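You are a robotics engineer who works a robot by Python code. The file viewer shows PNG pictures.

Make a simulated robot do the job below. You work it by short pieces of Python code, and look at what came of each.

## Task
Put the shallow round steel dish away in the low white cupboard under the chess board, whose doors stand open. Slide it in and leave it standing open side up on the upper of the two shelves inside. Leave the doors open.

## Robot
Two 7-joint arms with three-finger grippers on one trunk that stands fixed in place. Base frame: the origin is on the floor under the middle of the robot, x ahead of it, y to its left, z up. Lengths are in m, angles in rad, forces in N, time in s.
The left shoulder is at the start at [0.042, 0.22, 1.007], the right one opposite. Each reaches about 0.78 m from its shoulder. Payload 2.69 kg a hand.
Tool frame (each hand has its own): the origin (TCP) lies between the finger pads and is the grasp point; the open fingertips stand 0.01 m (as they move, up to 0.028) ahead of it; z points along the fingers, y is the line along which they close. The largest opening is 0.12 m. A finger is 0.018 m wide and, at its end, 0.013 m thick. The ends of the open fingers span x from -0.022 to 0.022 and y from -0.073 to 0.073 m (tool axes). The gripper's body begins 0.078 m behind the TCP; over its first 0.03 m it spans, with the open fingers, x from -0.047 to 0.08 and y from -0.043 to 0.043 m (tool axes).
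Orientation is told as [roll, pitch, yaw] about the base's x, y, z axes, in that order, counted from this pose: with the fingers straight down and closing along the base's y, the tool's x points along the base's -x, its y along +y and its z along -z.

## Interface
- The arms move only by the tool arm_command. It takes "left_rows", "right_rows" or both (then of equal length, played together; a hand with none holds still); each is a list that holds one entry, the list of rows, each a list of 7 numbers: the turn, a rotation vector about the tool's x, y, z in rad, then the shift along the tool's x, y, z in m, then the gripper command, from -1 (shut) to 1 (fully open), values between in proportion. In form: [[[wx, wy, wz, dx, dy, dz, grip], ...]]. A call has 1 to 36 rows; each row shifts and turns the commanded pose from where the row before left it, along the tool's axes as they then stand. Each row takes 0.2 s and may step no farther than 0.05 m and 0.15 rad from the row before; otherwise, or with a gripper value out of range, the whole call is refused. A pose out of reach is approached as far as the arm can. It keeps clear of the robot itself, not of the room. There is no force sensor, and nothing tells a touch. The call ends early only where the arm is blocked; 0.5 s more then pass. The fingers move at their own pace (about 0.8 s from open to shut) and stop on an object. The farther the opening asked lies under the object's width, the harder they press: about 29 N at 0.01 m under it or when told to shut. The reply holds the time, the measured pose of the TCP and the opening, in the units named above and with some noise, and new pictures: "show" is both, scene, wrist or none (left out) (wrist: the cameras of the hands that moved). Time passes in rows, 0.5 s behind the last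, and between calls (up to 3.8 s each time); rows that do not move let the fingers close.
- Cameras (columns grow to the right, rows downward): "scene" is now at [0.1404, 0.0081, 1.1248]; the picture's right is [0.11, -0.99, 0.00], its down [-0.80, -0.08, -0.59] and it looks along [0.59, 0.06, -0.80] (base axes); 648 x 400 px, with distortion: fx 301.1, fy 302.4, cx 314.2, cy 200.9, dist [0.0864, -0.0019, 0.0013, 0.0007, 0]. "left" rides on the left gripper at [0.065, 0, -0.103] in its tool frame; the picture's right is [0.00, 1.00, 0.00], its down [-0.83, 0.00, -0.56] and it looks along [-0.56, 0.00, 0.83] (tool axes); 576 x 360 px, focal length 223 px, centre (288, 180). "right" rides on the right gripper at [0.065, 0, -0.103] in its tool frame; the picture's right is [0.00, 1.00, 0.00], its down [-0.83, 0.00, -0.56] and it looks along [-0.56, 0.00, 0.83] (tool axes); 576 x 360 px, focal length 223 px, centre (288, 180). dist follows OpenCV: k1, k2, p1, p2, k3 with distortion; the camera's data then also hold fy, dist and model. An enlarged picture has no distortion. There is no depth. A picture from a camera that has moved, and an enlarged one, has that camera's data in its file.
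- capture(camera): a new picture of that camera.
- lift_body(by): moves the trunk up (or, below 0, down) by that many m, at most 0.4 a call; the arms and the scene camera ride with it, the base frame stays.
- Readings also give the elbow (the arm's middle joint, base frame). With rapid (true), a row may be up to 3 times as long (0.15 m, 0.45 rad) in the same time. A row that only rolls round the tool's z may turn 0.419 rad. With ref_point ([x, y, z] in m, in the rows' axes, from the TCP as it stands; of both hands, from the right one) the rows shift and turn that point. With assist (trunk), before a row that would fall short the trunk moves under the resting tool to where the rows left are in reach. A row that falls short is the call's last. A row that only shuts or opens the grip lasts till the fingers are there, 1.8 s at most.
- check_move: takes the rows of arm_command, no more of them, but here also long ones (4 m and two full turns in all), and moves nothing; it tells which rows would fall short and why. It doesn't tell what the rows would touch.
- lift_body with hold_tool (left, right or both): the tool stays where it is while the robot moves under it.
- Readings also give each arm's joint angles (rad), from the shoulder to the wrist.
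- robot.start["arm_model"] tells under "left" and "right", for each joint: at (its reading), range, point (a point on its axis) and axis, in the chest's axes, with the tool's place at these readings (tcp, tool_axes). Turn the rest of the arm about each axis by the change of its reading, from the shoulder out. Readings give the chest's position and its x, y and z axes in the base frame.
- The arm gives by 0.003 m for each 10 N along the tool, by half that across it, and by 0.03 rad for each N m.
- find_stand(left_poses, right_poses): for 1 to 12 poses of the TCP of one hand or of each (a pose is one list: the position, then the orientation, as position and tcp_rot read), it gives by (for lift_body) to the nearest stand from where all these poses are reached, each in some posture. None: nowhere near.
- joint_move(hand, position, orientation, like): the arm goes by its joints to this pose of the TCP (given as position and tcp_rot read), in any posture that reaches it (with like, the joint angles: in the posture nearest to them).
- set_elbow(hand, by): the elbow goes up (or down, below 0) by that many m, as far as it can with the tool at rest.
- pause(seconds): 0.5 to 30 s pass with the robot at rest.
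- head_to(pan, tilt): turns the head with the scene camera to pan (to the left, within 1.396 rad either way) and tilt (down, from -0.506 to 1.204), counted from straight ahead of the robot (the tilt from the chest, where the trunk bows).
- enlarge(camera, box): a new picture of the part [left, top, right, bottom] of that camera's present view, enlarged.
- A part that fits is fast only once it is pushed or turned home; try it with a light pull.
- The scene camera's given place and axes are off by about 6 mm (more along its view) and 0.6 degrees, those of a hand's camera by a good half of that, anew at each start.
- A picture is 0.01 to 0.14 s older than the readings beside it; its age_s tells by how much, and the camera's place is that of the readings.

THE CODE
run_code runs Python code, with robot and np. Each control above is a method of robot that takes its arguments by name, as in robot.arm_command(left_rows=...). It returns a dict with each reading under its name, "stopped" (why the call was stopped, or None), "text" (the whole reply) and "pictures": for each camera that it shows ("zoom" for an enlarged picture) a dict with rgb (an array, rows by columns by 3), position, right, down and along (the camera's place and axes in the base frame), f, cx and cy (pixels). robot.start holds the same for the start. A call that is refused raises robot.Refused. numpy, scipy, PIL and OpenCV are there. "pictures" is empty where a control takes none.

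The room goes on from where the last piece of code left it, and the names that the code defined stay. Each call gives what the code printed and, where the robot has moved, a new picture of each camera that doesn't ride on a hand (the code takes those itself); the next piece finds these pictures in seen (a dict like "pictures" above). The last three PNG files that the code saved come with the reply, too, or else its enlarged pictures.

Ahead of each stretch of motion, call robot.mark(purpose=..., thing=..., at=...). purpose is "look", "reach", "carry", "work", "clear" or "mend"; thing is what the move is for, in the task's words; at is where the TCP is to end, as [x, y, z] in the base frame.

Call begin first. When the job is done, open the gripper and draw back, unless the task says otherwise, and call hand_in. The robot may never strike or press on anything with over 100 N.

Request:
begin()

```text
The code runs in /workdir/runs/start0.
time_s: 0.0
left_position: [0.3598, 0.1887, 1.0941]
left_tcp_rot: [0.001, 0.0, -0.001]
left_opening: 0.12
left_joint angles: [2.96, 0.628, 1.218, 1.536, -0.789, -1.878, 0.885]
left_elbow: [0.1862, 0.37, 1.214]
right_position: [0.3309, -0.0961, 1.1347]
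right_tcp_rot: [0.0, -0.002, 0.0]
right_opening: 0.12
right_joint angles: [2.96, 0.38, 1.379, 1.377, -0.679, -1.929, 1.075]
right_elbow: [0.1971, -0.3042, 1.2407]
trunk travel left (down, up): [-0.375, 0.063]
chest position: [0.0228, 0.0, 1.0148]
chest axes: [[0.9264, -0.0002, -0.3764], [0.0002, 1.0, 0.0], [0.3764, -0.0001, 0.9264]]
head pan, tilt: [0.106, 0.935]
at 0 s; pictures: scene
```

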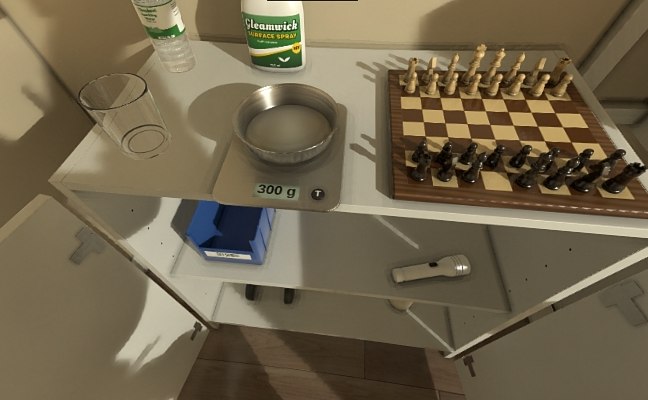

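```python
import numpy as np
from PIL import Image
s=robot.start
for k,v in s.items():
    if k not in('pictures',): print(k, v)
p=s['pictures']
for c in p: print(c,{k:v for k,v in p[c].items() if k!='rgb'})
L=robot.capture(camera='left'); R=robot.capture(camera='right')
Image.fromarray(L['pictures']['left']['rgb']).resize((1152,720)).save('l.png')
Image.fromarray(R['pictures']['right']['rgb']).resize((1152,720)).save('r.png')
Image.fromarray(p['scene']['rgb']).resize((1296,800)).save('s.png')
print({k:v for k,v in L['pictures']['left'].items() if k!='rgb'})
print({k:v for k,v in R['pictures']['right'].items() if k!='rgb'})
```

```text
stopped None
text time_s: 0.0
left_position: [0.3598, 0.1887, 1.0941]
left_tcp_rot: [0.001, 0.0, -0.001]
left_opening: 0.12
left_joint angles: [2.96, 0.628, 1.218, 1.536, -0.789, -1.878, 0.885]
left_elbow: [0.1862, 0.37, 1.214]
right_position: [0.3309, -0.0961, 1.1347]
right_tcp_rot: [0.0, -0.002, 0.0]
right_opening: 0.12
right_joint angles: [2.96, 0.38, 1.379, 1.377, -0.679, -1.929, 1.075]
right_elbow: [0.1971, -0.3042, 1.2407]
trunk travel left (down, up): [-0.375, 0.063]
chest position: [0.0228, 0.0, 1.0148]
chest axes: [[0.9264, -0.0002, -0.3764], [0.0002, 1.0, 0.0], [0.3764, -0.0001, 0.9264]]
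head pan, tilt: [0.106, 0.935]
time_s 0.0
left_position [0.3598, 0.1887, 1.0941]
left_tcp_rot [0.001, 0.0, -0.001]
left_opening 0.12
left_joint angles [2.96, 0.628, 1.218, 1.536, -0.789, -1.878, 0.885]
left_elbow [0.1862, 0.37, 1.214]
right_position [0.3309, -0.0961, 1.1347]
right_tcp_rot [0.0, -0.002, 0.0]
right_opening 0.12
right_joint angles [2.96, 0.38, 1.379, 1.377, -0.679, -1.929, 1.075]
right_elbow [0.1971, -0.3042, 1.2407]
trunk travel left (down, up) [-0.375, 0.063]
chest position [0.0228, 0.0, 1.0148]
chest axes [[0.9264, -0.0002, -0.3764], [0.0002, 1.0, 0.0], [0.3764, -0.0001, 0.9264]]
head pan, tilt [0.106, 0.935]
arm_model {'left': {'at': [2.96008, 0.62919, 1.21772, 1.53554, -0.78906, -1.87867, 0.88558], 'range': [[-1.15192, 2.96706], [-0.40143, 2.56563], [-2.56563, 2.56563], [0.03491, 2.51327], [-2.86234, 2.86234], [-2.00713, 2.00713], [-3.00197, 3.00197]], 'point': [[0.02, 0.1542, 0.0], [0.02, 0.2202, 0.0], [0.0328, 0.2716, 0.0695], [0.075, 0.3701, 0.2452], [0.1169, 0.3241, 0.3109], [0.1982, 0.1893, 0.4038], [0.2189, 0.1893, 0.3529]], 'axis': [[0.0, -1.0, 0.0], [-0.9836, 0.0, 0.1806], [-0.146, -0.5885, -0.7952], [0.8861, 0.2796, -0.3696], [-0.4447, 0.7375, -0.5083], [-0.7169, -0.6333, -0.2916], [-0.3769, 0.0002, 0.9262]], 'slides': [False, False, False, False, False, False, False], 'tcp': [0.2813, 0.1892, 0.1997], 'tool_axes': [[-0.9262, -0.0005, -0.3769], [-0.0004, 1.0, -0.0003], [0.3769, -0.0002, -0.9262]]}, 'right': {'at': [2.96008, 0.38031, 1.37829, 1.37759, -0.67946, -1.92841, 1.0746], 'range': [[-1.15192, 2.96706], [-0.40143, 2.56563], [-2.56563, 2.56563], [0.03491, 2.51327], [-2.86234, 2.86234], [-2.00713, 2.00713], [-3.00197, 3.00197]], 'point': [[0.02, -0.1542, 0.0], [0.02, -0.2202, 0.0], [0.0347, -0.2527, 0.0798], [0.076, -0.3025, 0.2751], [0.1035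, -0.247, 0.3412], [0.1549, -0.0965, 0.4313], [0.1757, -0.0965, 0.3804]], 'axis': [[0.0, -1.0, 0.0], [0.9836, 0.0, -0.1806], [0.1677, -0.3712, 0.9133], [-0.9526, 0.1776, 0.2471], [0.2814, 0.8232, 0.4932], [0.8138, -0.4771, 0.332], [0.3779, 0.0004, -0.9258]], 'slides': [False, False, False, False, False, False, False], 'tcp': [0.2382, -0.0964, 0.2272], 'tool_axes': [[-0.9258, 0.0012, -0.3779], [0.0009, 1.0, 0.0008], [0.3779, 0.0004, -0.9258]]}}
scene {'position': array([0.1404, 0.0081, 1.1248]), 'right': array([ 0.1054, -0.9944,  0.    ]), 'down': array([-0.8001, -0.0848, -0.5938]), 'along': array([ 0.5905,  0.0626, -0.8046]), 'f': 301.1, 'cx': 314.2, 'cy': 200.9, 'fy': 302.4, 'dist': array([ 0.0864, -0.0019,  0.0013,  0.0007,  0.    ]), 'model': 'radial', 'age_s': 0.037}
right {'position': array([ 0.2664, -0.096 ,  1.238 ]), 'right': array([-0.0041,  1.    ,  0.0015]), 'down': array([0.8299, 0.0026, 0.5578]), 'along': array([ 0.5578,  0.0035, -0.83  ]), 'f': 222.8, 'cx': 288.0, 'cy': 180.0, 'age_s': 0.036}
left {'position': array([0.2949, 0.1918, 1.1965]), 'right': array([ 6.3e-03,  1.0e+00, -8.0e-04]), 'down': array([ 0.8315, -0.0048,  0.5554]), 'along': array([ 0.5554, -0.0041, -0.8315]), 'f': 222.8, 'cx': 288.0, 'cy': 180.0, 'age_s': 0.034}
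{'position': array([0.2949, 0.1918, 1.1965]), 'right': array([ 6.3e-03,  1.0e+00, -8.0e-04]), 'down': array([ 0.8315, -0.0048,  0.5554]), 'along': array([ 0.5554, -0.0041, -0.8315]), 'f': 222.8, 'cx': 288.0, 'cy': 180.0, 'age_s': 0.034}
{'position': array([ 0.2664, -0.096 ,  1.238 ]), 'right': array([-0.0041,  1.    ,  0.0015]), 'down': array([0.8299, 0.0026, 0.5578]), 'along': array([ 0.5578,  0.0035, -0.83  ]), 'f': 222.8, 'cx': 288.0, 'cy': 180.0, 'age_s': 0.036}
at 0 s; pictures: l.png, r.png, s.png
```

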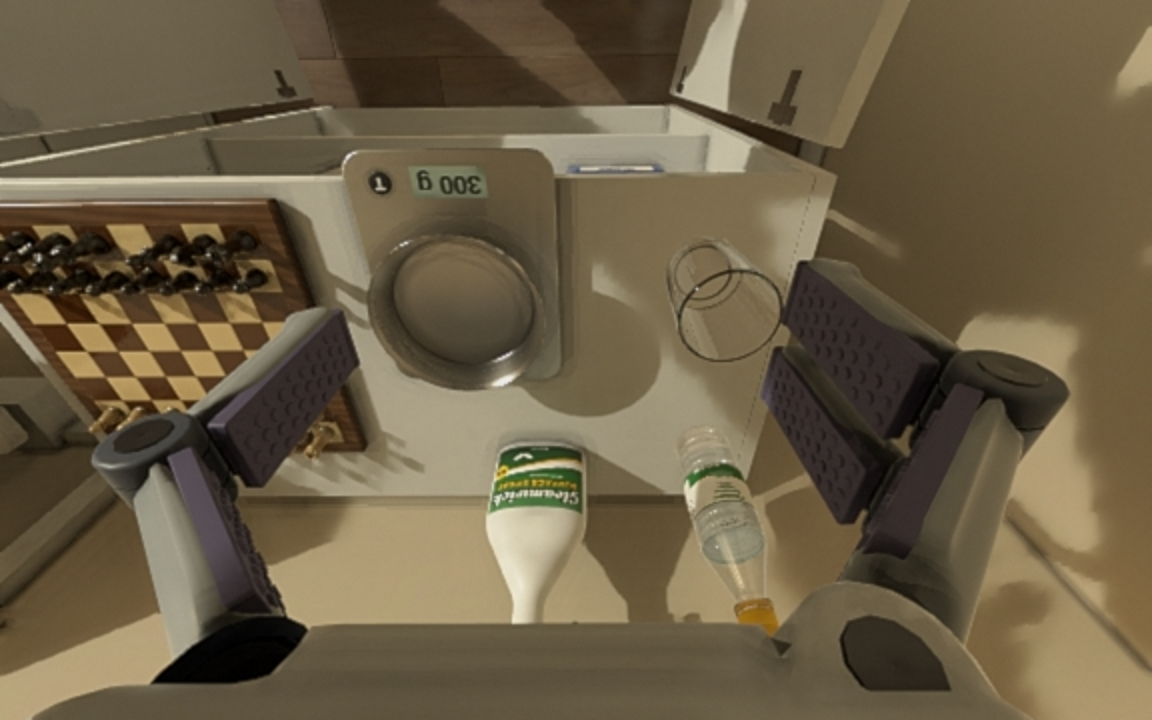

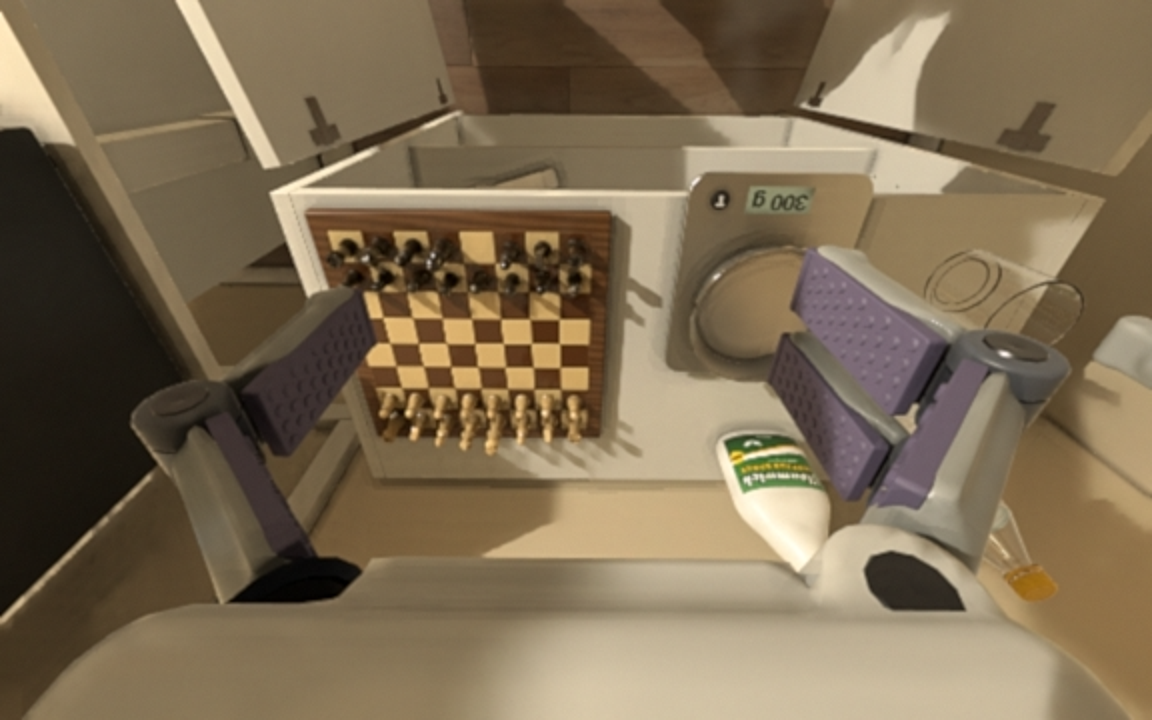

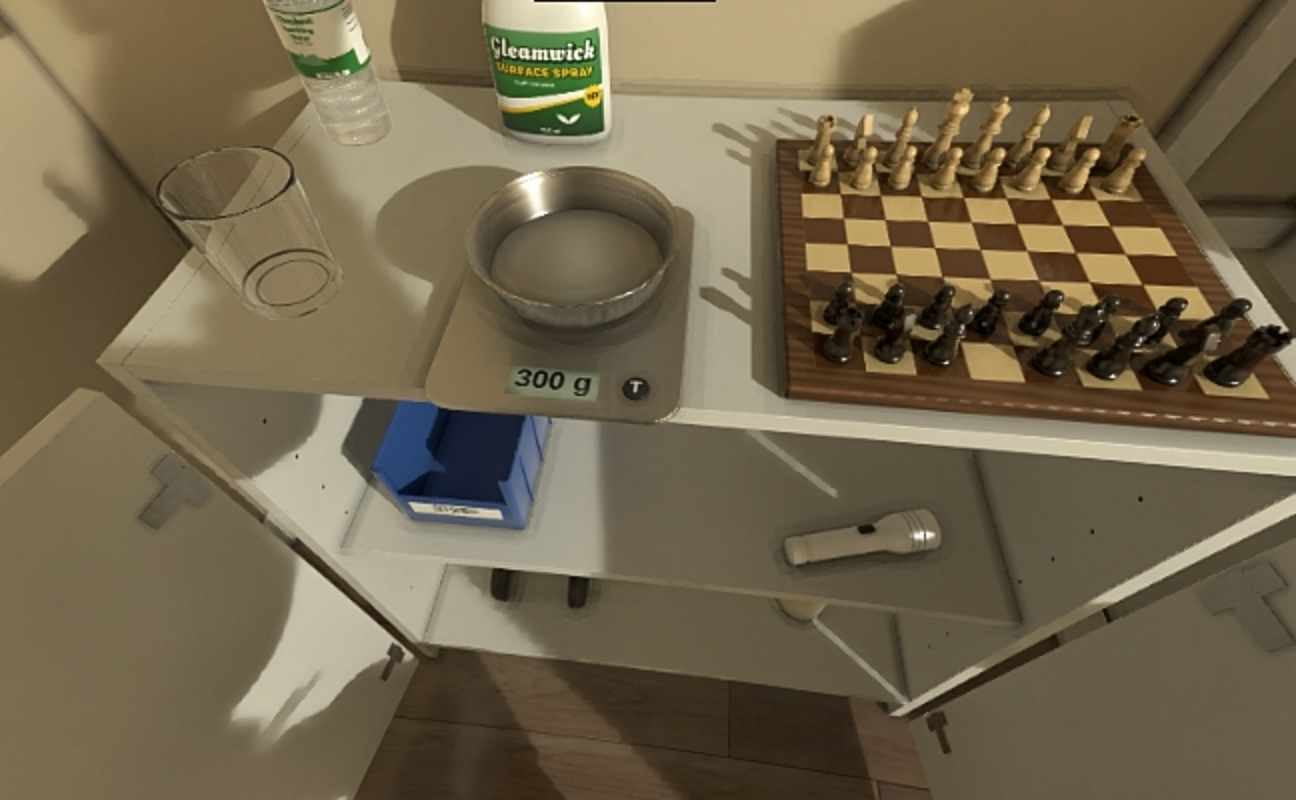

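```python
import cv2
from scipy.spatial.transform import Rotation as Rot
S0=s['pictures']['scene'];L0=L['pictures']['left'];R0=R['pictures']['right']
def ray(c,u,v):
    if 'dist' in c and c.get('dist') is not None:
        K=np.array([[c['f'],0,c['cx']],[0,c.get('fy',c['f']),c['cy']],[0,0,1]])
        x,y=cv2.undistortPoints(np.array([[[u,v]]],float),K,np.array(c['dist'],float))[0,0]
    else:
        x=(u-c['cx'])/c['f'];y=(v-c['cy'])/c.get('fy',c['f'])
    d=np.array(c['along'])+x*np.array(c['right'])+y*np.array(c['down'])
    return np.array(c['position']),d/np.linalg.norm(d)
def proj(c,P):
    P=np.atleast_2d(P)-np.array(c['position'])
    X=np.stack([P@c['right'],P@c['down'],P@c['along']],1)
    if 'dist' in c and c.get('dist') is not None:
        K=np.array([[c['f'],0,c['cx']],[0,c.get('fy',c['f']),c['cy']],[0,0,1]])
        return cv2.projectPoints(X,np.zeros(3),np.zeros(3),K,np.array(c['dist'],float))[0][:,0]
    return np.stack([c['cx']+c['f']*X[:,0]/X[:,2],c['cy']+c.get('fy',c['f'])*X[:,1]/X[:,2]],1)
def tri(*obs):
    A=np.zeros((3,3));b=np.zeros(3);rs=[]
    for c,u,v in obs:
        o,d=ray(c,u,v);M=np.eye(3)-np.outer(d,d);A+=M;b+=M@o;rs.append((o,M))
    P=np.linalg.solve(A,b)
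    return P.round(4),[round(float(np.linalg.norm(M@(P-o))),4) for o,M in rs]
def onz(c,u,v,z):
    o,d=ray(c,u,v);return (o+d*(z-o[2])/d[2]).round(4)
def onx(c,u,v,x):
    o,d=ray(c,u,v);return (o+d*(x-o[0])/d[0]).round(4)
def zoom(cam,box,name):
    z=robot.enlarge(camera=cam,box=box)['pictures']['zoom']
    Image.fromarray(z['rgb']).save(name);print(name,z['rgb'].shape,{k:v for k,v in z.items() if k!='rgb'});return z
zs=zoom('scene',[200,70,380,220],'zs.png')
zl=zoom('left',[160,65,310,205],'zl.png')
zr=zoom('right',[320,75,450,200],'zr.png')
print('TL corner',tri((S0,49,181),(L0,417.5,87.5),(R0,552,100)))
print('T button',tri((S0,318,194),(L0,190,91),(R0,360,100)))
print('board near-left',tri((S0,393.5,197),(L0,137,99.5),(R0,305.5,106)))
print('shelf left',tri((S0,171,274.5),(L0,353,68),(R0,438,74)))
print('shelf right',tri((S0,510.5,311.5),(L0,103,70),(R0,205,73.5)))
print('floor left',tri((S0,212,321),(L0,334,53),(R0,396,59)))
print('floor right',tri((S0,453,351),(L0,159,55),(R0,229,57)))
```

```text
zs.png (398, 648, 3) {'position': array([0.1404, 0.0081, 1.1248]), 'right': array([ 0.1054, -0.9944,  0.    ]), 'down': array([-0.8001, -0.0848, -0.5938]), 'along': array([ 0.5905,  0.0626, -0.8046]), 'f': 811.9, 'cx': 387.8, 'cy': 346.4, 'age_s': 0.037}
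zl.png (360, 576, 3) {'position': array([0.2949, 0.1918, 1.1965]), 'right': array([ 6.3e-03,  1.0e+00, -8.0e-04]), 'down': array([ 0.8315, -0.0048,  0.5554]), 'along': array([ 0.5554, -0.0041, -0.8315]), 'f': 573.0, 'cx': 424.3, 'cy': 295.7, 'age_s': 0.034}
zr.png (360, 576, 3) {'position': array([ 0.2664, -0.096 ,  1.238 ]), 'right': array([-0.0041,  1.    ,  0.0015]), 'down': array([0.8299, 0.0026, 0.5578]), 'along': array([ 0.5578,  0.0035, -0.83  ]), 'f': 641.7, 'cx': 8.6, 'cy': 302.4, 'age_s': 0.036}
TL corner (array([0.3773, 0.4062, 0.7956]), [0.01, 0.0041, 0.006])
T button (array([0.3723, 0.0326, 0.8229]), [0.0047, 0.0024, 0.0032])
board near-left (array([ 0.3868, -0.0645,  0.8113]), [0.0046, 0.0028, 0.0032])
shelf left (array([0.3864, 0.3794, 0.4552]), [0.0132, 0.0059, 0.0088])
shelf right (array([ 0.3828, -0.3593,  0.4725]), [0.0095, 0.0061, 0.0054])
floor left (array([0.3737, 0.375 , 0.1214]), [0.0179, 0.0088, 0.0093])
floor right (array([ 0.3697, -0.3564,  0.137 ]), [0.015, 0.01, 0.0083])
at 0 s; pictures: zs.png, zl.png, zr.png
```

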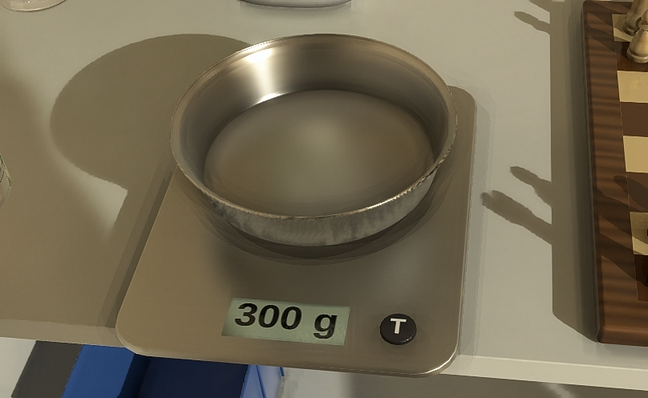

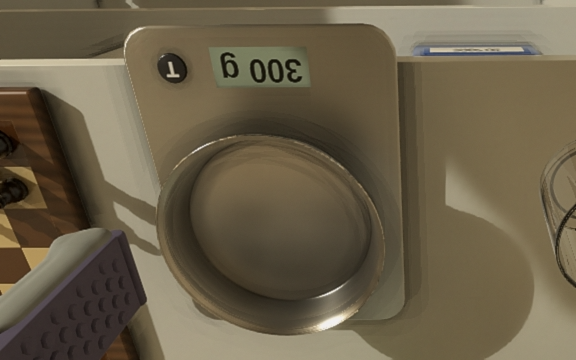

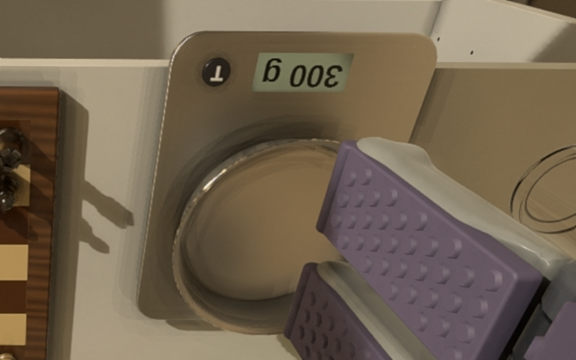

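```python
zs2=zoom('scene',[225,78,345,172],'zs.png')
zl2=zoom('left',[175,110,285,200],'zl.png')
zr2=zoom('right',[335,115,425,195],'zr.png')
for n in ['zs','zl','zr']:
    im=Image.open(n+'.png');im.resize((im.width*2,im.height*2),Image.LANCZOS).save(n+'.png')
```

```text
zs.png (398, 648, 3) {'position': array([0.1404, 0.0081, 1.1248]), 'right': array([ 0.1054, -0.9944,  0.    ]), 'down': array([-0.8001, -0.0848, -0.5938]), 'along': array([ 0.5905,  0.0626, -0.8046]), 'f': 1298.5, 'cx': 448.7, 'cy': 521.1, 'age_s': 0.037}
zl.png (360, 576, 3) {'position': array([0.2949, 0.1918, 1.1965]), 'right': array([ 6.3e-03,  1.0e+00, -8.0e-04]), 'down': array([ 0.8315, -0.0048,  0.5554]), 'along': array([ 0.5554, -0.0041, -0.8315]), 'f': 891.3, 'cx': 520.0, 'cy': 280.0, 'age_s': 0.034}
zr.png (360, 576, 3) {'position': array([ 0.2664, -0.096 ,  1.238 ]), 'right': array([-0.0041,  1.    ,  0.0015]), 'down': array([0.8299, 0.0026, 0.5578]), 'along': array([ 0.5578,  0.0035, -0.83  ]), 'f': 1002.7, 'cx': -126.0, 'cy': 292.5, 'age_s': 0.036}
at 0 s; pictures: zs.png, zl.png, zr.png
```

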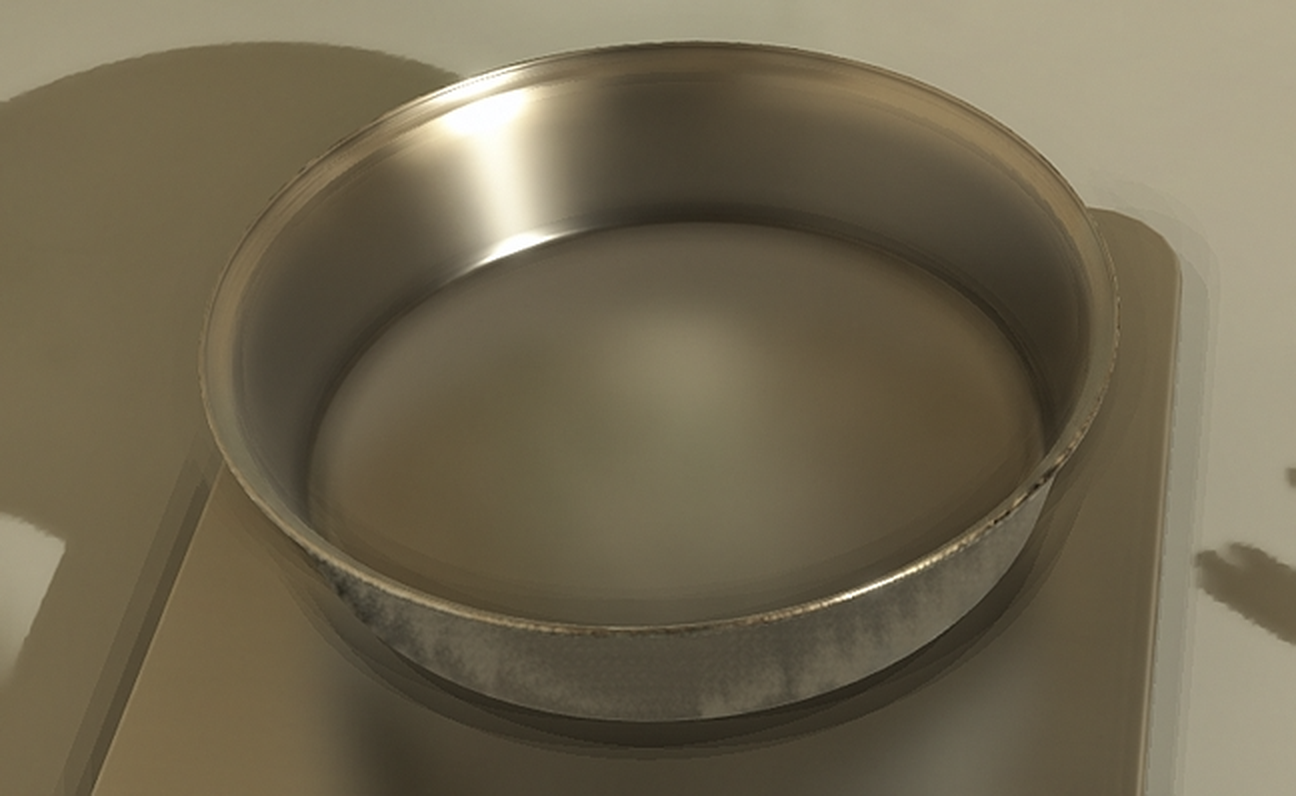

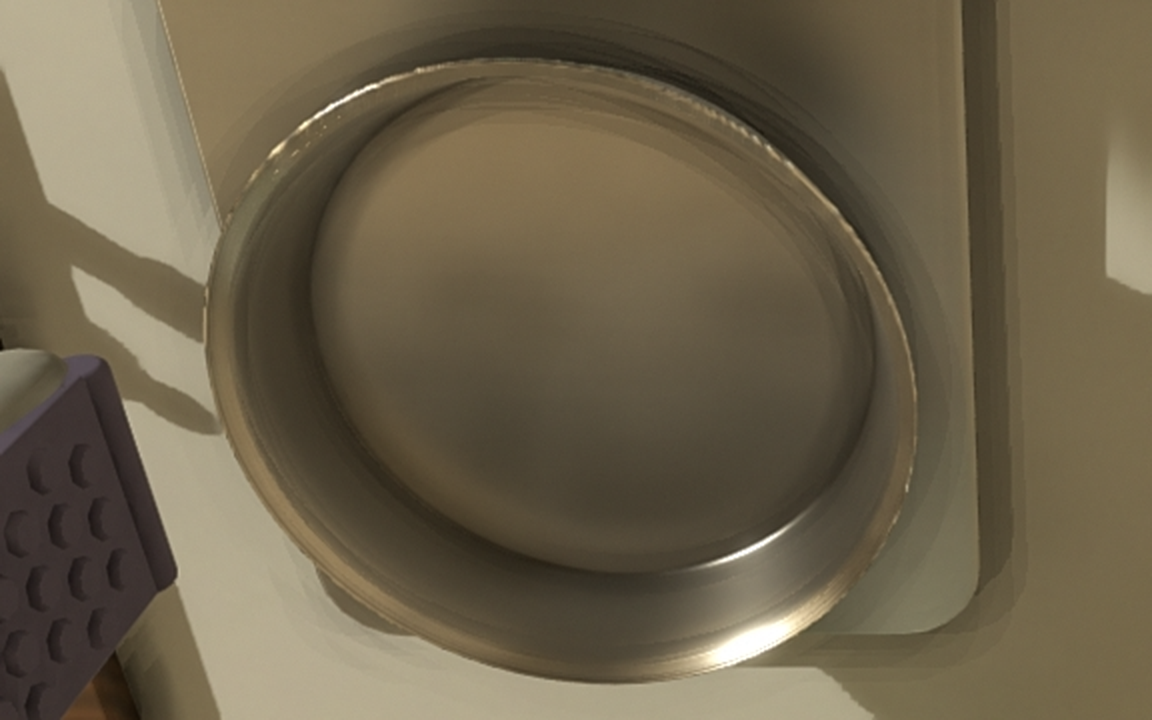

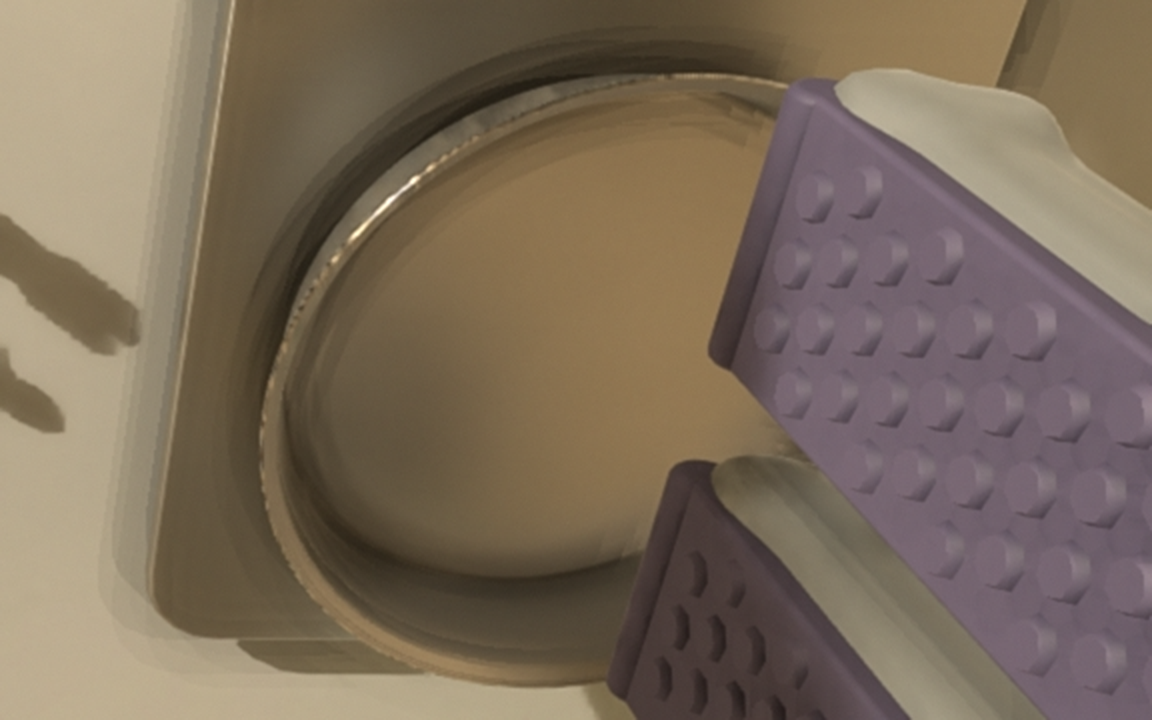

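```python
za=zoom('scene',[140,190,340,340],'za.png')
zb=zoom('scene',[340,200,560,370],'zb.png')
zc=zoom('left',[290,30,440,110],'zc.png')
for n in ['za','zb','zc']:
    im=Image.open(n+'.png');im.resize((im.width*2,im.height*2),Image.LANCZOS).save(n+'.png')
```

```text
za.png (398, 648, 3) {'position': array([0.1404, 0.0081, 1.1248]), 'right': array([ 0.1054, -0.9944,  0.    ]), 'down': array([-0.8001, -0.0848, -0.5938]), 'along': array([ 0.5905,  0.0626, -0.8046]), 'f': 816.7, 'cx': 519.2, 'cy': 29.3, 'age_s': 0.037}
zb.png (398, 648, 3) {'position': array([0.1404, 0.0081, 1.1248]), 'right': array([ 0.1054, -0.9944,  0.    ]), 'down': array([-0.8001, -0.0848, -0.5938]), 'along': array([ 0.5905,  0.0626, -0.8046]), 'f': 726.7, 'cx': 12.0, 'cy': 2.5, 'age_s': 0.037}
zc.png (360, 576, 3) {'position': array([0.2949, 0.1918, 1.1965]), 'right': array([ 6.3e-03,  1.0e+00, -8.0e-04]), 'down': array([ 0.8315, -0.0048,  0.5554]), 'along': array([ 0.5554, -0.0041, -0.8315]), 'f': 855.7, 'cx': -7.7, 'cy': 602.4, 'age_s': 0.034}
at 0 s; pictures: za.png, zb.png, zc.png
```

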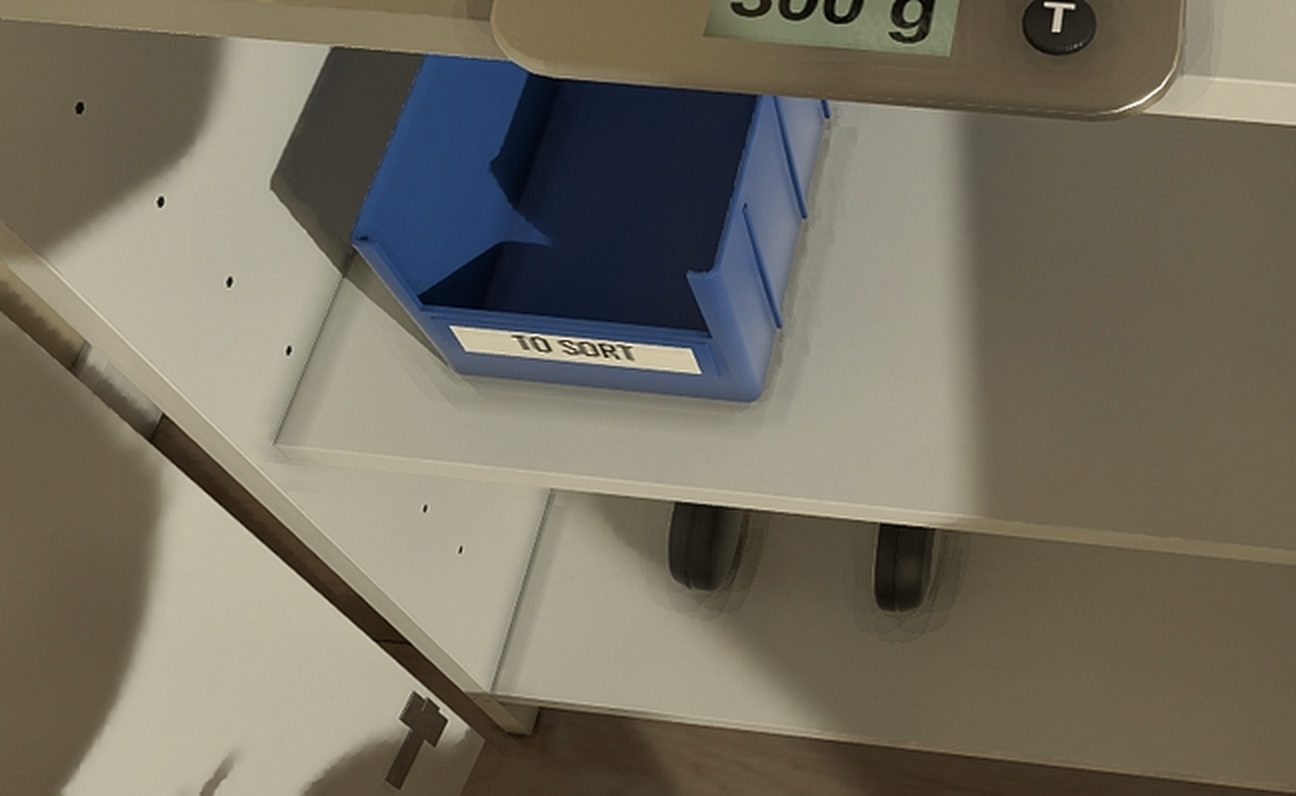

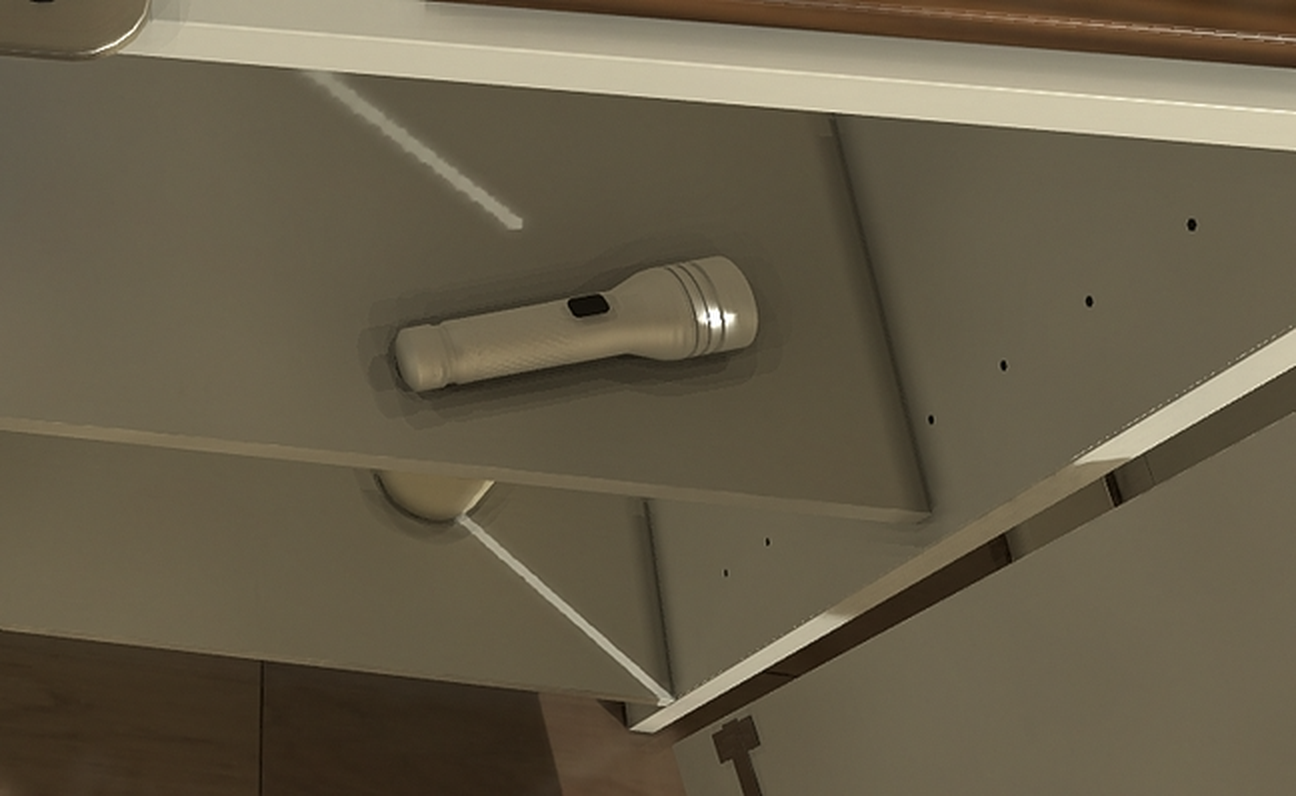

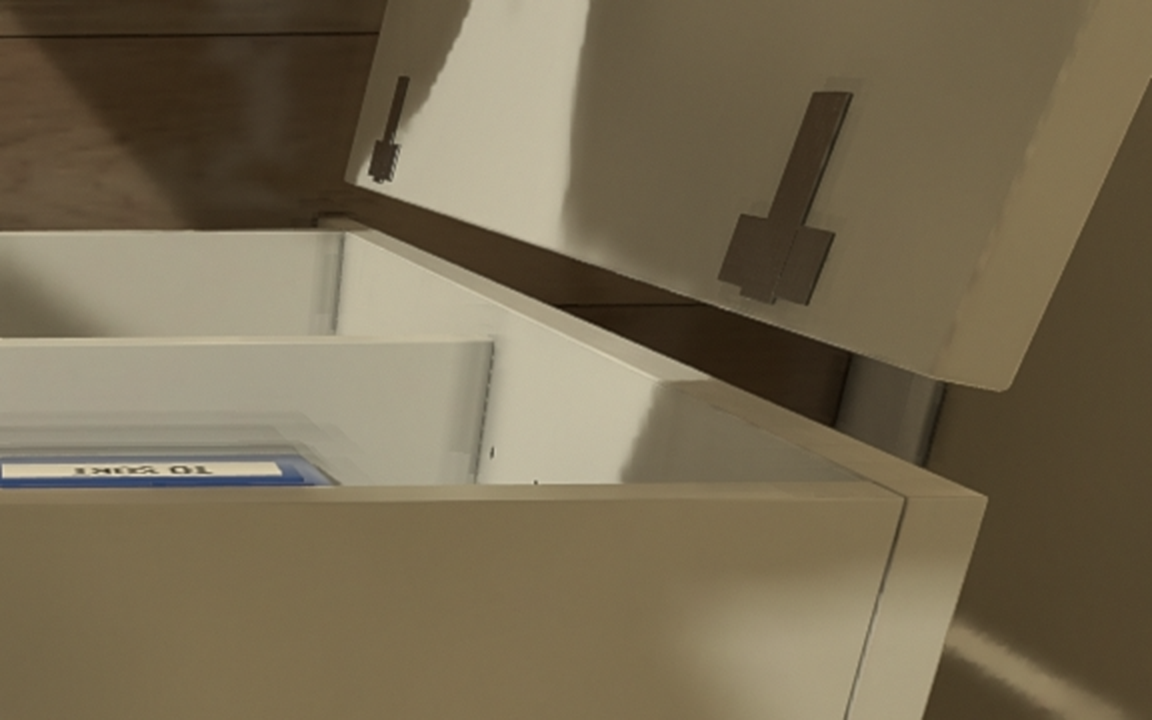

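```python
zd=zoom('left',[70,35,200,110],'zd.png')
ze=zoom('right',[125,40,300,125],'ze.png')
zf=zoom('right',[370,40,570,125],'zf.png')
for n in ['zd','ze','zf']:
    im=Image.open(n+'.png');im.resize((im.width*2,im.height*2),Image.LANCZOS).save(n+'.png')
```

```text
zd.png (360, 576, 3) {'position': array([0.2949, 0.1918, 1.1965]), 'right': array([ 6.3e-03,  1.0e+00, -8.0e-04]), 'down': array([ 0.8315, -0.0048,  0.5554]), 'along': array([ 0.5554, -0.0041, -0.8315]), 'f': 987.3, 'cx': 965.9, 'cy': 656.3, 'age_s': 0.034}
ze.png (360, 576, 3) {'position': array([ 0.2664, -0.096 ,  1.238 ]), 'right': array([-0.0041,  1.    ,  0.0015]), 'down': array([0.8299, 0.0026, 0.5578]), 'along': array([ 0.5578,  0.0035, -0.83  ]), 'f': 733.4, 'cx': 536.5, 'cy': 500.9, 'age_s': 0.036}
zf.png (360, 576, 3) {'position': array([ 0.2664, -0.096 ,  1.238 ]), 'right': array([-0.0041,  1.    ,  0.0015]), 'down': array([0.8299, 0.0026, 0.5578]), 'along': array([ 0.5578,  0.0035, -0.83  ]), 'f': 641.7, 'cx': -236.2, 'cy': 460.8, 'age_s': 0.036}
at 0 s; pictures: zd.png, ze.png, zf.png
```

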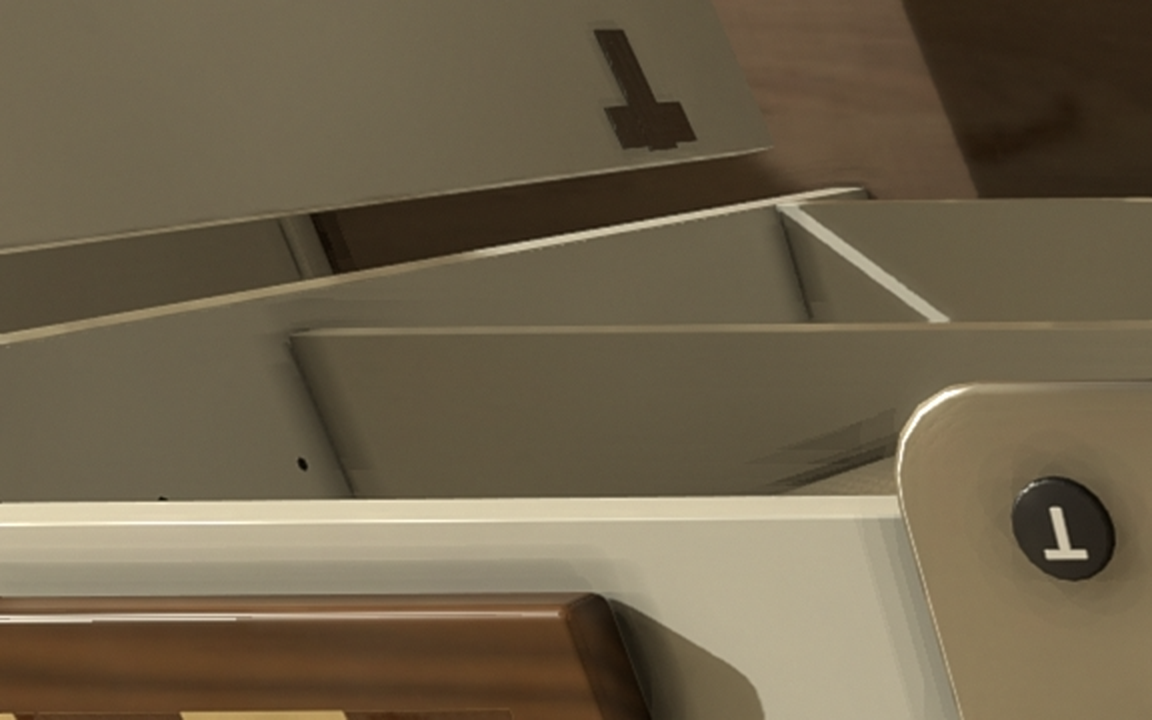

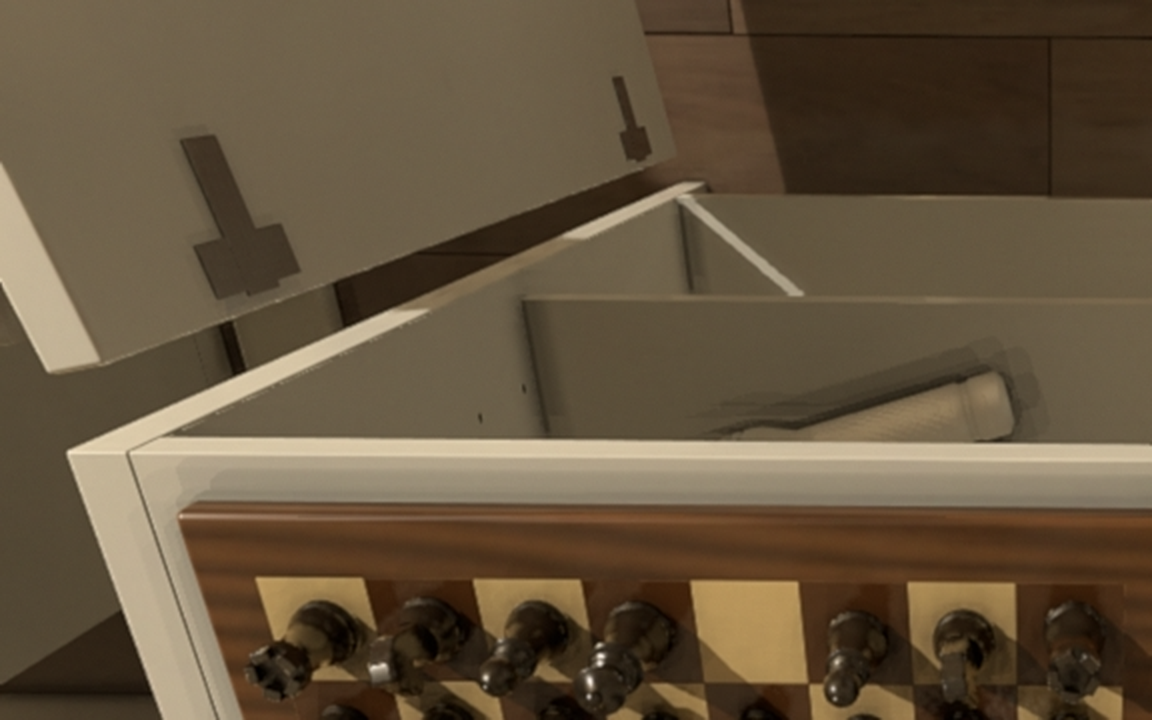

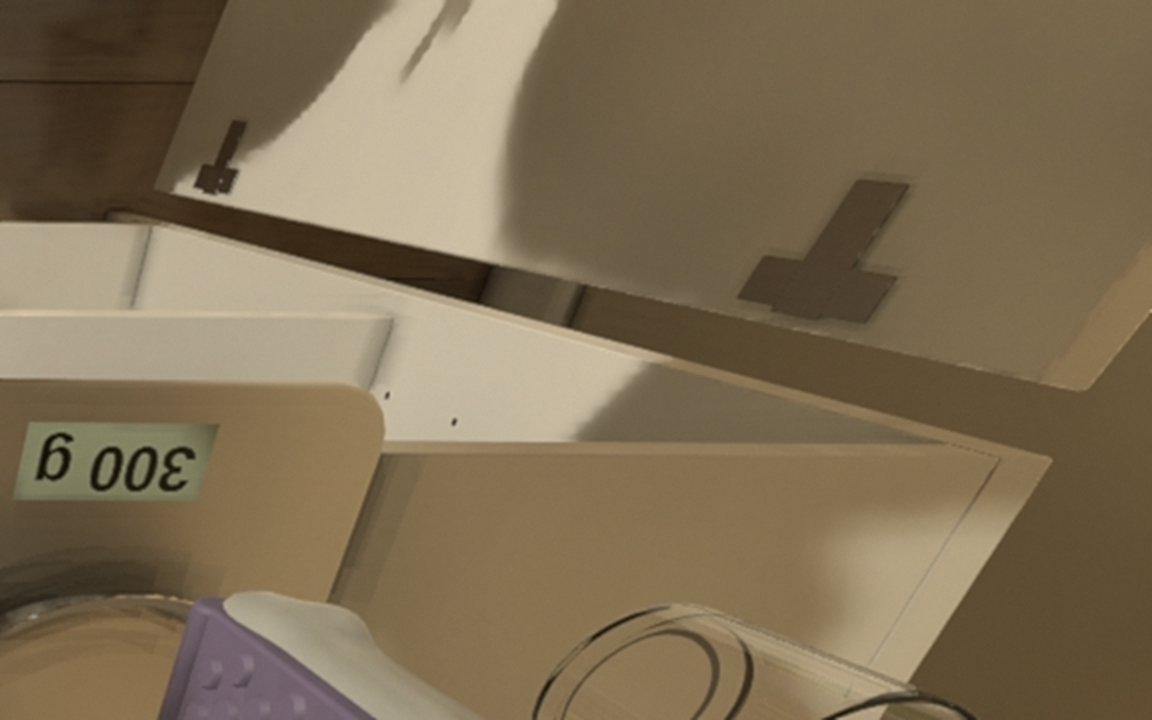

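```python
from scipy.optimize import least_squares
def adj(c,e):
    c=dict(c);Rm=Rot.from_rotvec(e[3:]).as_matrix()
    c['position']=np.array(c['position'])+e[:3]
    for k in('right','down','along'): c[k]=Rm@np.array(c[k])
    return c
def o(cam,c,u,v,sc=1): return (cam,c,u/sc,v/sc)
pts={
'T':[o(0,zs,399,326),o(1,zd,1063,533,2),o(2,zr,216,72)],
'd1':[o(0,zs,232,298),o(1,zl,311,87),o(2,zf,198,500,2)],
'd2':[o(0,zs,350,307),o(1,zl,219,87),o(2,zf,14,499,2)],
'd3':[o(0,za,951,56,2),o(1,zl,209,47),o(2,zf,31,422,2)],
'd4':[o(0,za,703,36,2),o(1,zl,308,47),o(2,zf,219,424,2)],
'topL':[o(0,S0,48.5,181),o(1,zc,987,497,2),o(2,zf,1052,458,2)],
'shL':[o(0,za,274,444,2),o(1,zc,494,342,2),o(2,zf,392,318,2)],
'shR':[o(0,zb,932,513,2),o(1,zd,290,338,2),o(2,ze,523,301,2)],
'flL':[o(0,za,493,692,2),o(1,zc,345,233,2),o(2,zf,152,226,2)],
'flR':[o(0,zb,673,701,2),o(1,zd,778,207,2),o(2,ze,679,198,2)],
'holeR1':[o(0,zb,931,419,2),o(1,zd,302,464,2),o(2,ze,524,388,2)],
'holeR2':[o(0,zb,1003,365,2),o(2,ze,480,418,2)],
'holeL1':[o(0,za,289,350,2),o(1,zc,492,453,2),o(2,zf,387,396,2)],
'holeL2':[o(0,za,229,282,2),o(2,zf,454,422,2)],
'labL':[o(0,za,464,352,2),o(1,zc,277,461,2)],
'footR':[o(0,zb,629,729,2),o(1,zd,862,188,2),o(2,ze,706,183,2)],
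'footL':[o(0,za,531,734,2),o(1,zc,318,216,2),o(2,zf,108,211,2)],
}
rim=[(0,zs2,[(198,365),(230,262),(320,155),(460,79),(600,46),(700,41),(850,57),(1000,125),(1090,210),(1119,310),(1095,415),(1030,500),(900,582),(760,624),(630,635),(480,618),(330,565),(230,470)]),
(1,zl2,[(204,330),(220,230),(270,152),(350,95),(430,66),(510,58),(620,69),(740,120),(840,210),(900,320),(917,410),(900,510),(840,600),(750,657),(620,683),(480,662),(360,607),(260,505)]),
(2,zr2,[(259,450),(275,360),(330,262),(410,178),(500,122),(600,87),(700,73),(275,540),(330,618),(420,670),(540,687)])]
bot=[(0,zs2,[(310,480),(340,385),(420,305),(540,240),(700,222),(850,243),(970,305),(1035,390)]),
(1,zl2,[(313,290),(330,200),(380,130),(335,400),(410,495),(520,556),(640,573),(760,542),(840,470),(874,380)]),
(2,zr2,[(340,535),(420,567),(520,577),(620,560)])]
obot=[(0,zs2,[(400,652),(500,697),(640,720),(780,707),(900,662),(990,590)])]
names=list(pts)
P0=np.array([tri(*[(c,u,v) for _,c,u,v in pts[n]])[0] for n in names])
def circres(C,obs,E):
    r=[]
    for cam,c,uv in obs:
        ca=adj(c,E[cam])
        for u,v in uv:
            oo,d=ray(ca,u/2,v/2);P=oo+d*(C[2]-oo[2])/d[2]
            r.append((np.hypot(P[0]-C[0],P[1]-C[1])-C[3])/0.0008)
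    return r
def res(x):
    E=x[:18].reshape(3,6);P=x[18:18+3*len(names)].reshape(-1,3);C=x[18+3*len(names):]
    r=[]
    sig=[(0.005,0.007),(0.003,0.004),(0.003,0.004)]
    for i in range(3): r+=list(E[i,:3]/sig[i][0])+list(E[i,3:]/sig[i][1])
    for n,p in zip(names,P):
        for cam,c,u,v in pts[n]:
            q=proj(adj(c,E[cam]),p)[0]
            r+=list((q-[u,v])/c['f']/0.0012)
    I={n:p for n,p in zip(names,P)}
    r+=[(I['shL'][2]-I['shR'][2])/0.001,(I['flL'][2]-I['flR'][2])/0.001,I['footR'][2]/0.01,I['footL'][2]/0.01]
    r+=[(I['holeR1'][2]-I['holeL1'][2])/0.001]+list((I['holeR1']-I['holeR2'])[:2]/0.001)+list((I['holeL1']-I['holeL2'])[:2]/0.001)
    r+=[(I['shL'][1]-I['flL'][1])/0.002,(I['shR'][1]-I['flR'][1])/0.002]
    r+=circres(C[:4],rim,E)+circres([C[0],C[1],C[4],C[5]],bot,E)
    return np.array(r)
x0=np.r_[np.zeros(18),P0.ravel(),0.47,0.09,0.86,0.075,0.825,0.06]
sol=least_squares(res,x0,loss='soft_l1')
x=sol.x;E=x[:18].reshape(3,6);print(E.round(4))
for n,p in zip(names,x[18:18+3*len(names)].reshape(-1,3)):print(n,p.round(4))
C=x[-6:];print('dish',C.round(4)); print(np.abs(res(x)).max(),np.sqrt((res(x)**2).mean()))
for z in (0.815,0.82,0.825):
  print(z,[round(float(np.hypot(*(onz(adj(zs2,E[0]),u/2,v/2,z)[:2]-C[:2]))),4) for u,v in obot[0][2]])
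```

```text
[[-0.0039  0.0002  0.004   0.0185  0.0058  0.0054]
 [ 0.0001  0.0005 -0.0035  0.0012  0.0022 -0.0034]
 [ 0.001  -0.0006  0.0008 -0.0032 -0.0004  0.0012]]
T [0.3734 0.0352 0.8193]
d1 [0.3848 0.12   0.8179]
d2 [0.3851 0.061  0.8167]
d3 [0.3609 0.0604 0.818 ]
d4 [0.3617 0.1205 0.8167]
topL [0.3749 0.4093 0.7985]
shL [0.3868 0.3916 0.4464]
shR [ 0.3857 -0.3691  0.4465]
flL [0.3743 0.3928 0.0953]
flR [ 0.373  -0.3689  0.0952]
holeR1 [ 0.4226 -0.3695  0.4652]
holeR2 [ 0.4228 -0.3695  0.5292]
holeL1 [0.4241 0.392  0.4652]
holeL2 [0.4241 0.3921 0.5289]
labL [0.4227 0.3041 0.4844]
footR [ 0.3718 -0.3695  0.0025]
footL [0.3722 0.3932 0.0018]
dish [0.4767 0.0899 0.8586 0.0749 0.8291 0.0633]
3.7070927267555778 0.5713046993684178
0.815 [0.0579, 0.0534, 0.0509, 0.0514, 0.0538, 0.0574]
0.82 [0.0599, 0.057, 0.0555, 0.0561, 0.0574, 0.0595]
0.825 [0.0622, 0.0607, 0.0602, 0.0607, 0.0613, 0.0618]
at 0 s; pictures: none, as the robot has not moved
```

```python
Sa=adj(S0,E[0]);La=adj(L0,E[1]);Ra=adj(R0,E[2])
A=lambda c,i:adj(c,E[i])
print('bin FR',onz(A(za,0),760/2,402/2,0.4465),'bin BR',onz(A(za,0),830/2,117/2,0.4465),'bin FL',onz(A(za,0),457/2,372/2,0.4465))
print('bin top',onx(A(za,0),705/2,272/2,0.425))
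print('torch tail',onz(A(zb,0),397/2,360/2,0.46))
print('scale corners',[onz(A(zs,0),u,v,0.817) for u,v in[(116,335),(150,357),(420,375),(457,355),(475,105)]],[onz(A(zl,1),u,v,0.817) for u,v in[(124,45),(145,25),(378,25),(397,48),(405,300),(385,319)]])
print('glass base',onz(Sa,146,142,0.80),onz(La,350,136,0.80),'glass rim',tri((Sa,113,91),(La,365,158)))
print('left door top',onz(La,421,72,0.795),onz(La,455,0,0.795),onz(Sa,42,195,0.795),onz(Sa,0,230,0.795))
print('right door top',onz(Ra,134,84,0.795),onz(Ra,141,82,0.795),onz(Ra,89,0,0.795),onz(Ra,98,0,0.795))
print('top back',onz(La,250,247,0.7985),'top lower edge',onx(A(zb,0),300,88/2,0.374),onx(A(zb,0),300,53/2,0.374))
print('visible to',onz(Sa,380,215,0.4465),onz(Sa,300,211,0.4465))
AM=s['arm_model']
def chestT(r):
    return np.array(r['chest position']),np.array(r['chest axes']).T
def fk(hand,q,ch=None):
    m=AM[hand];ch=ch or chestT(s)
    Rm=np.eye(3);t=np.zeros(3);P=[]
    for i in range(7):
        p=np.array(m['point'][i]);a=np.array(m['axis'][i]);a=a/np.linalg.norm(a)
        P.append(Rm@p+t)
        Ri=Rot.from_rotvec(a*(q[i]-m['at'][i])).as_matrix()
        t=t+Rm@(p-Ri@p);Rm=Rm@Ri
    P.append(Rm@np.array(m['tcp'])+t)
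    P=np.array(P)@ch[1].T+ch[0]
    return P,ch[1]@Rm@np.array(m['tool_axes']).T
P,Rt=fk('left',s['left_joint angles']);print(P.round(3),Rt.round(3))
R_0=np.diag([-1.,1,-1])
def rpy2R(r): return Rot.from_euler('xyz',r).as_matrix()@R_0
def R2rpy(Rm): return Rot.from_matrix(Rm@R_0.T).as_euler('xyz')
def graspR(phi,tilt=np.radians(18),pitch=0):
    n=np.array([np.cos(phi),np.sin(phi),0]);up=np.array([0,0,1.])
    z=-up*np.cos(tilt)-n*np.sin(tilt); y=n*np.cos(tilt)-up*np.sin(tilt)
    Rm=np.stack([np.cross(y,z),y,z],1)
    return Rm@Rot.from_rotvec([0,pitch,0]).as_matrix()
for ph in (90,120,150,180):
    Rm=graspR(np.radians(ph));n=np.array([np.cos(np.radians(ph)),np.sin(np.radians(ph)),0])
    poses=[list(np.array(c)+0.072*n)+list(R2rpy(Rm)) for c in([0.477,0.09,0.855],[0.255,0.06,0.88],[0.255,0.04,0.5],[0.495,0.02,0.485])]
    print(ph,[robot.find_stand(left_poses=[p])['text'] for p in poses])
```

```text
bin FR [0.4291 0.1801 0.4465] bin BR [0.5852 0.1774 0.4465] bin FL [0.4294 0.3216 0.4465]
bin top [0.425  0.1804 0.5746]
torch tail [ 0.4289 -0.1271  0.46  ]
scale corners [array([0.3569, 0.1714, 0.817 ]), array([0.3457, 0.1512, 0.817 ]), array([0.348 , 0.0227, 0.817 ]), array([0.361 , 0.0064, 0.817 ]), array([0.5484, 0.0068, 0.817 ])] [array([0.3594, 0.0085, 0.817 ]), array([0.3484, 0.0245, 0.817 ]), array([0.3498, 0.1642, 0.817 ]), array([0.3628, 0.1751, 0.817 ]), array([0.5489, 0.1747, 0.817 ]), array([0.5673, 0.158 , 0.817 ])]
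glass base [0.4624 0.314  0.8   ] [0.4585 0.307  0.8   ] glass rim (array([0.4562, 0.308 , 0.892 ]), [0.0002, 0.0002])
left door top [0.3513 0.4078 0.795 ] [0.2602 0.4259 0.795 ] [0.3536 0.4066 0.795 ] [0.2985 0.4196 0.795 ]
right door top [ 0.3523 -0.3838  0.795 ] [ 0.3487 -0.3695  0.795 ] [ 0.2302 -0.4074  0.795 ] [ 0.2301 -0.3934  0.795 ]
top back [0.7701 0.0869 0.7985] top lower edge [ 0.374  -0.121   0.7838] [ 0.374  -0.1161  0.8004]
visible to [ 0.6025 -0.105   0.4465] [0.594  0.1115 0.4465]
[[0.041 0.154 1.007]
 [0.041 0.22  1.007]
 [0.079 0.272 1.067]
 [0.185 0.37  1.214]
 [0.248 0.324 1.259]
 [0.358 0.189 1.314]
 [0.358 0.189 1.259]
 [0.359 0.189 1.094]] [[-1.     0.001  0.001]
 [ 0.001  1.     0.   ]
 [-0.001  0.001 -1.   ]]
90 ['by: 0.0', 'by: 0.0', 'by: 0.0', 'by: -0.2']
120 ['by: 0.0', 'by: -0.2', 'by: 0.0', 'by: -0.1']
150 ['by: 0.0', 'by: None', 'by: 0.0', 'by: -0.1']
180 ['by: 0.0', 'by: None', 'by: 0.0', 'by: -0.1']
at 0 s; pictures: scene
```

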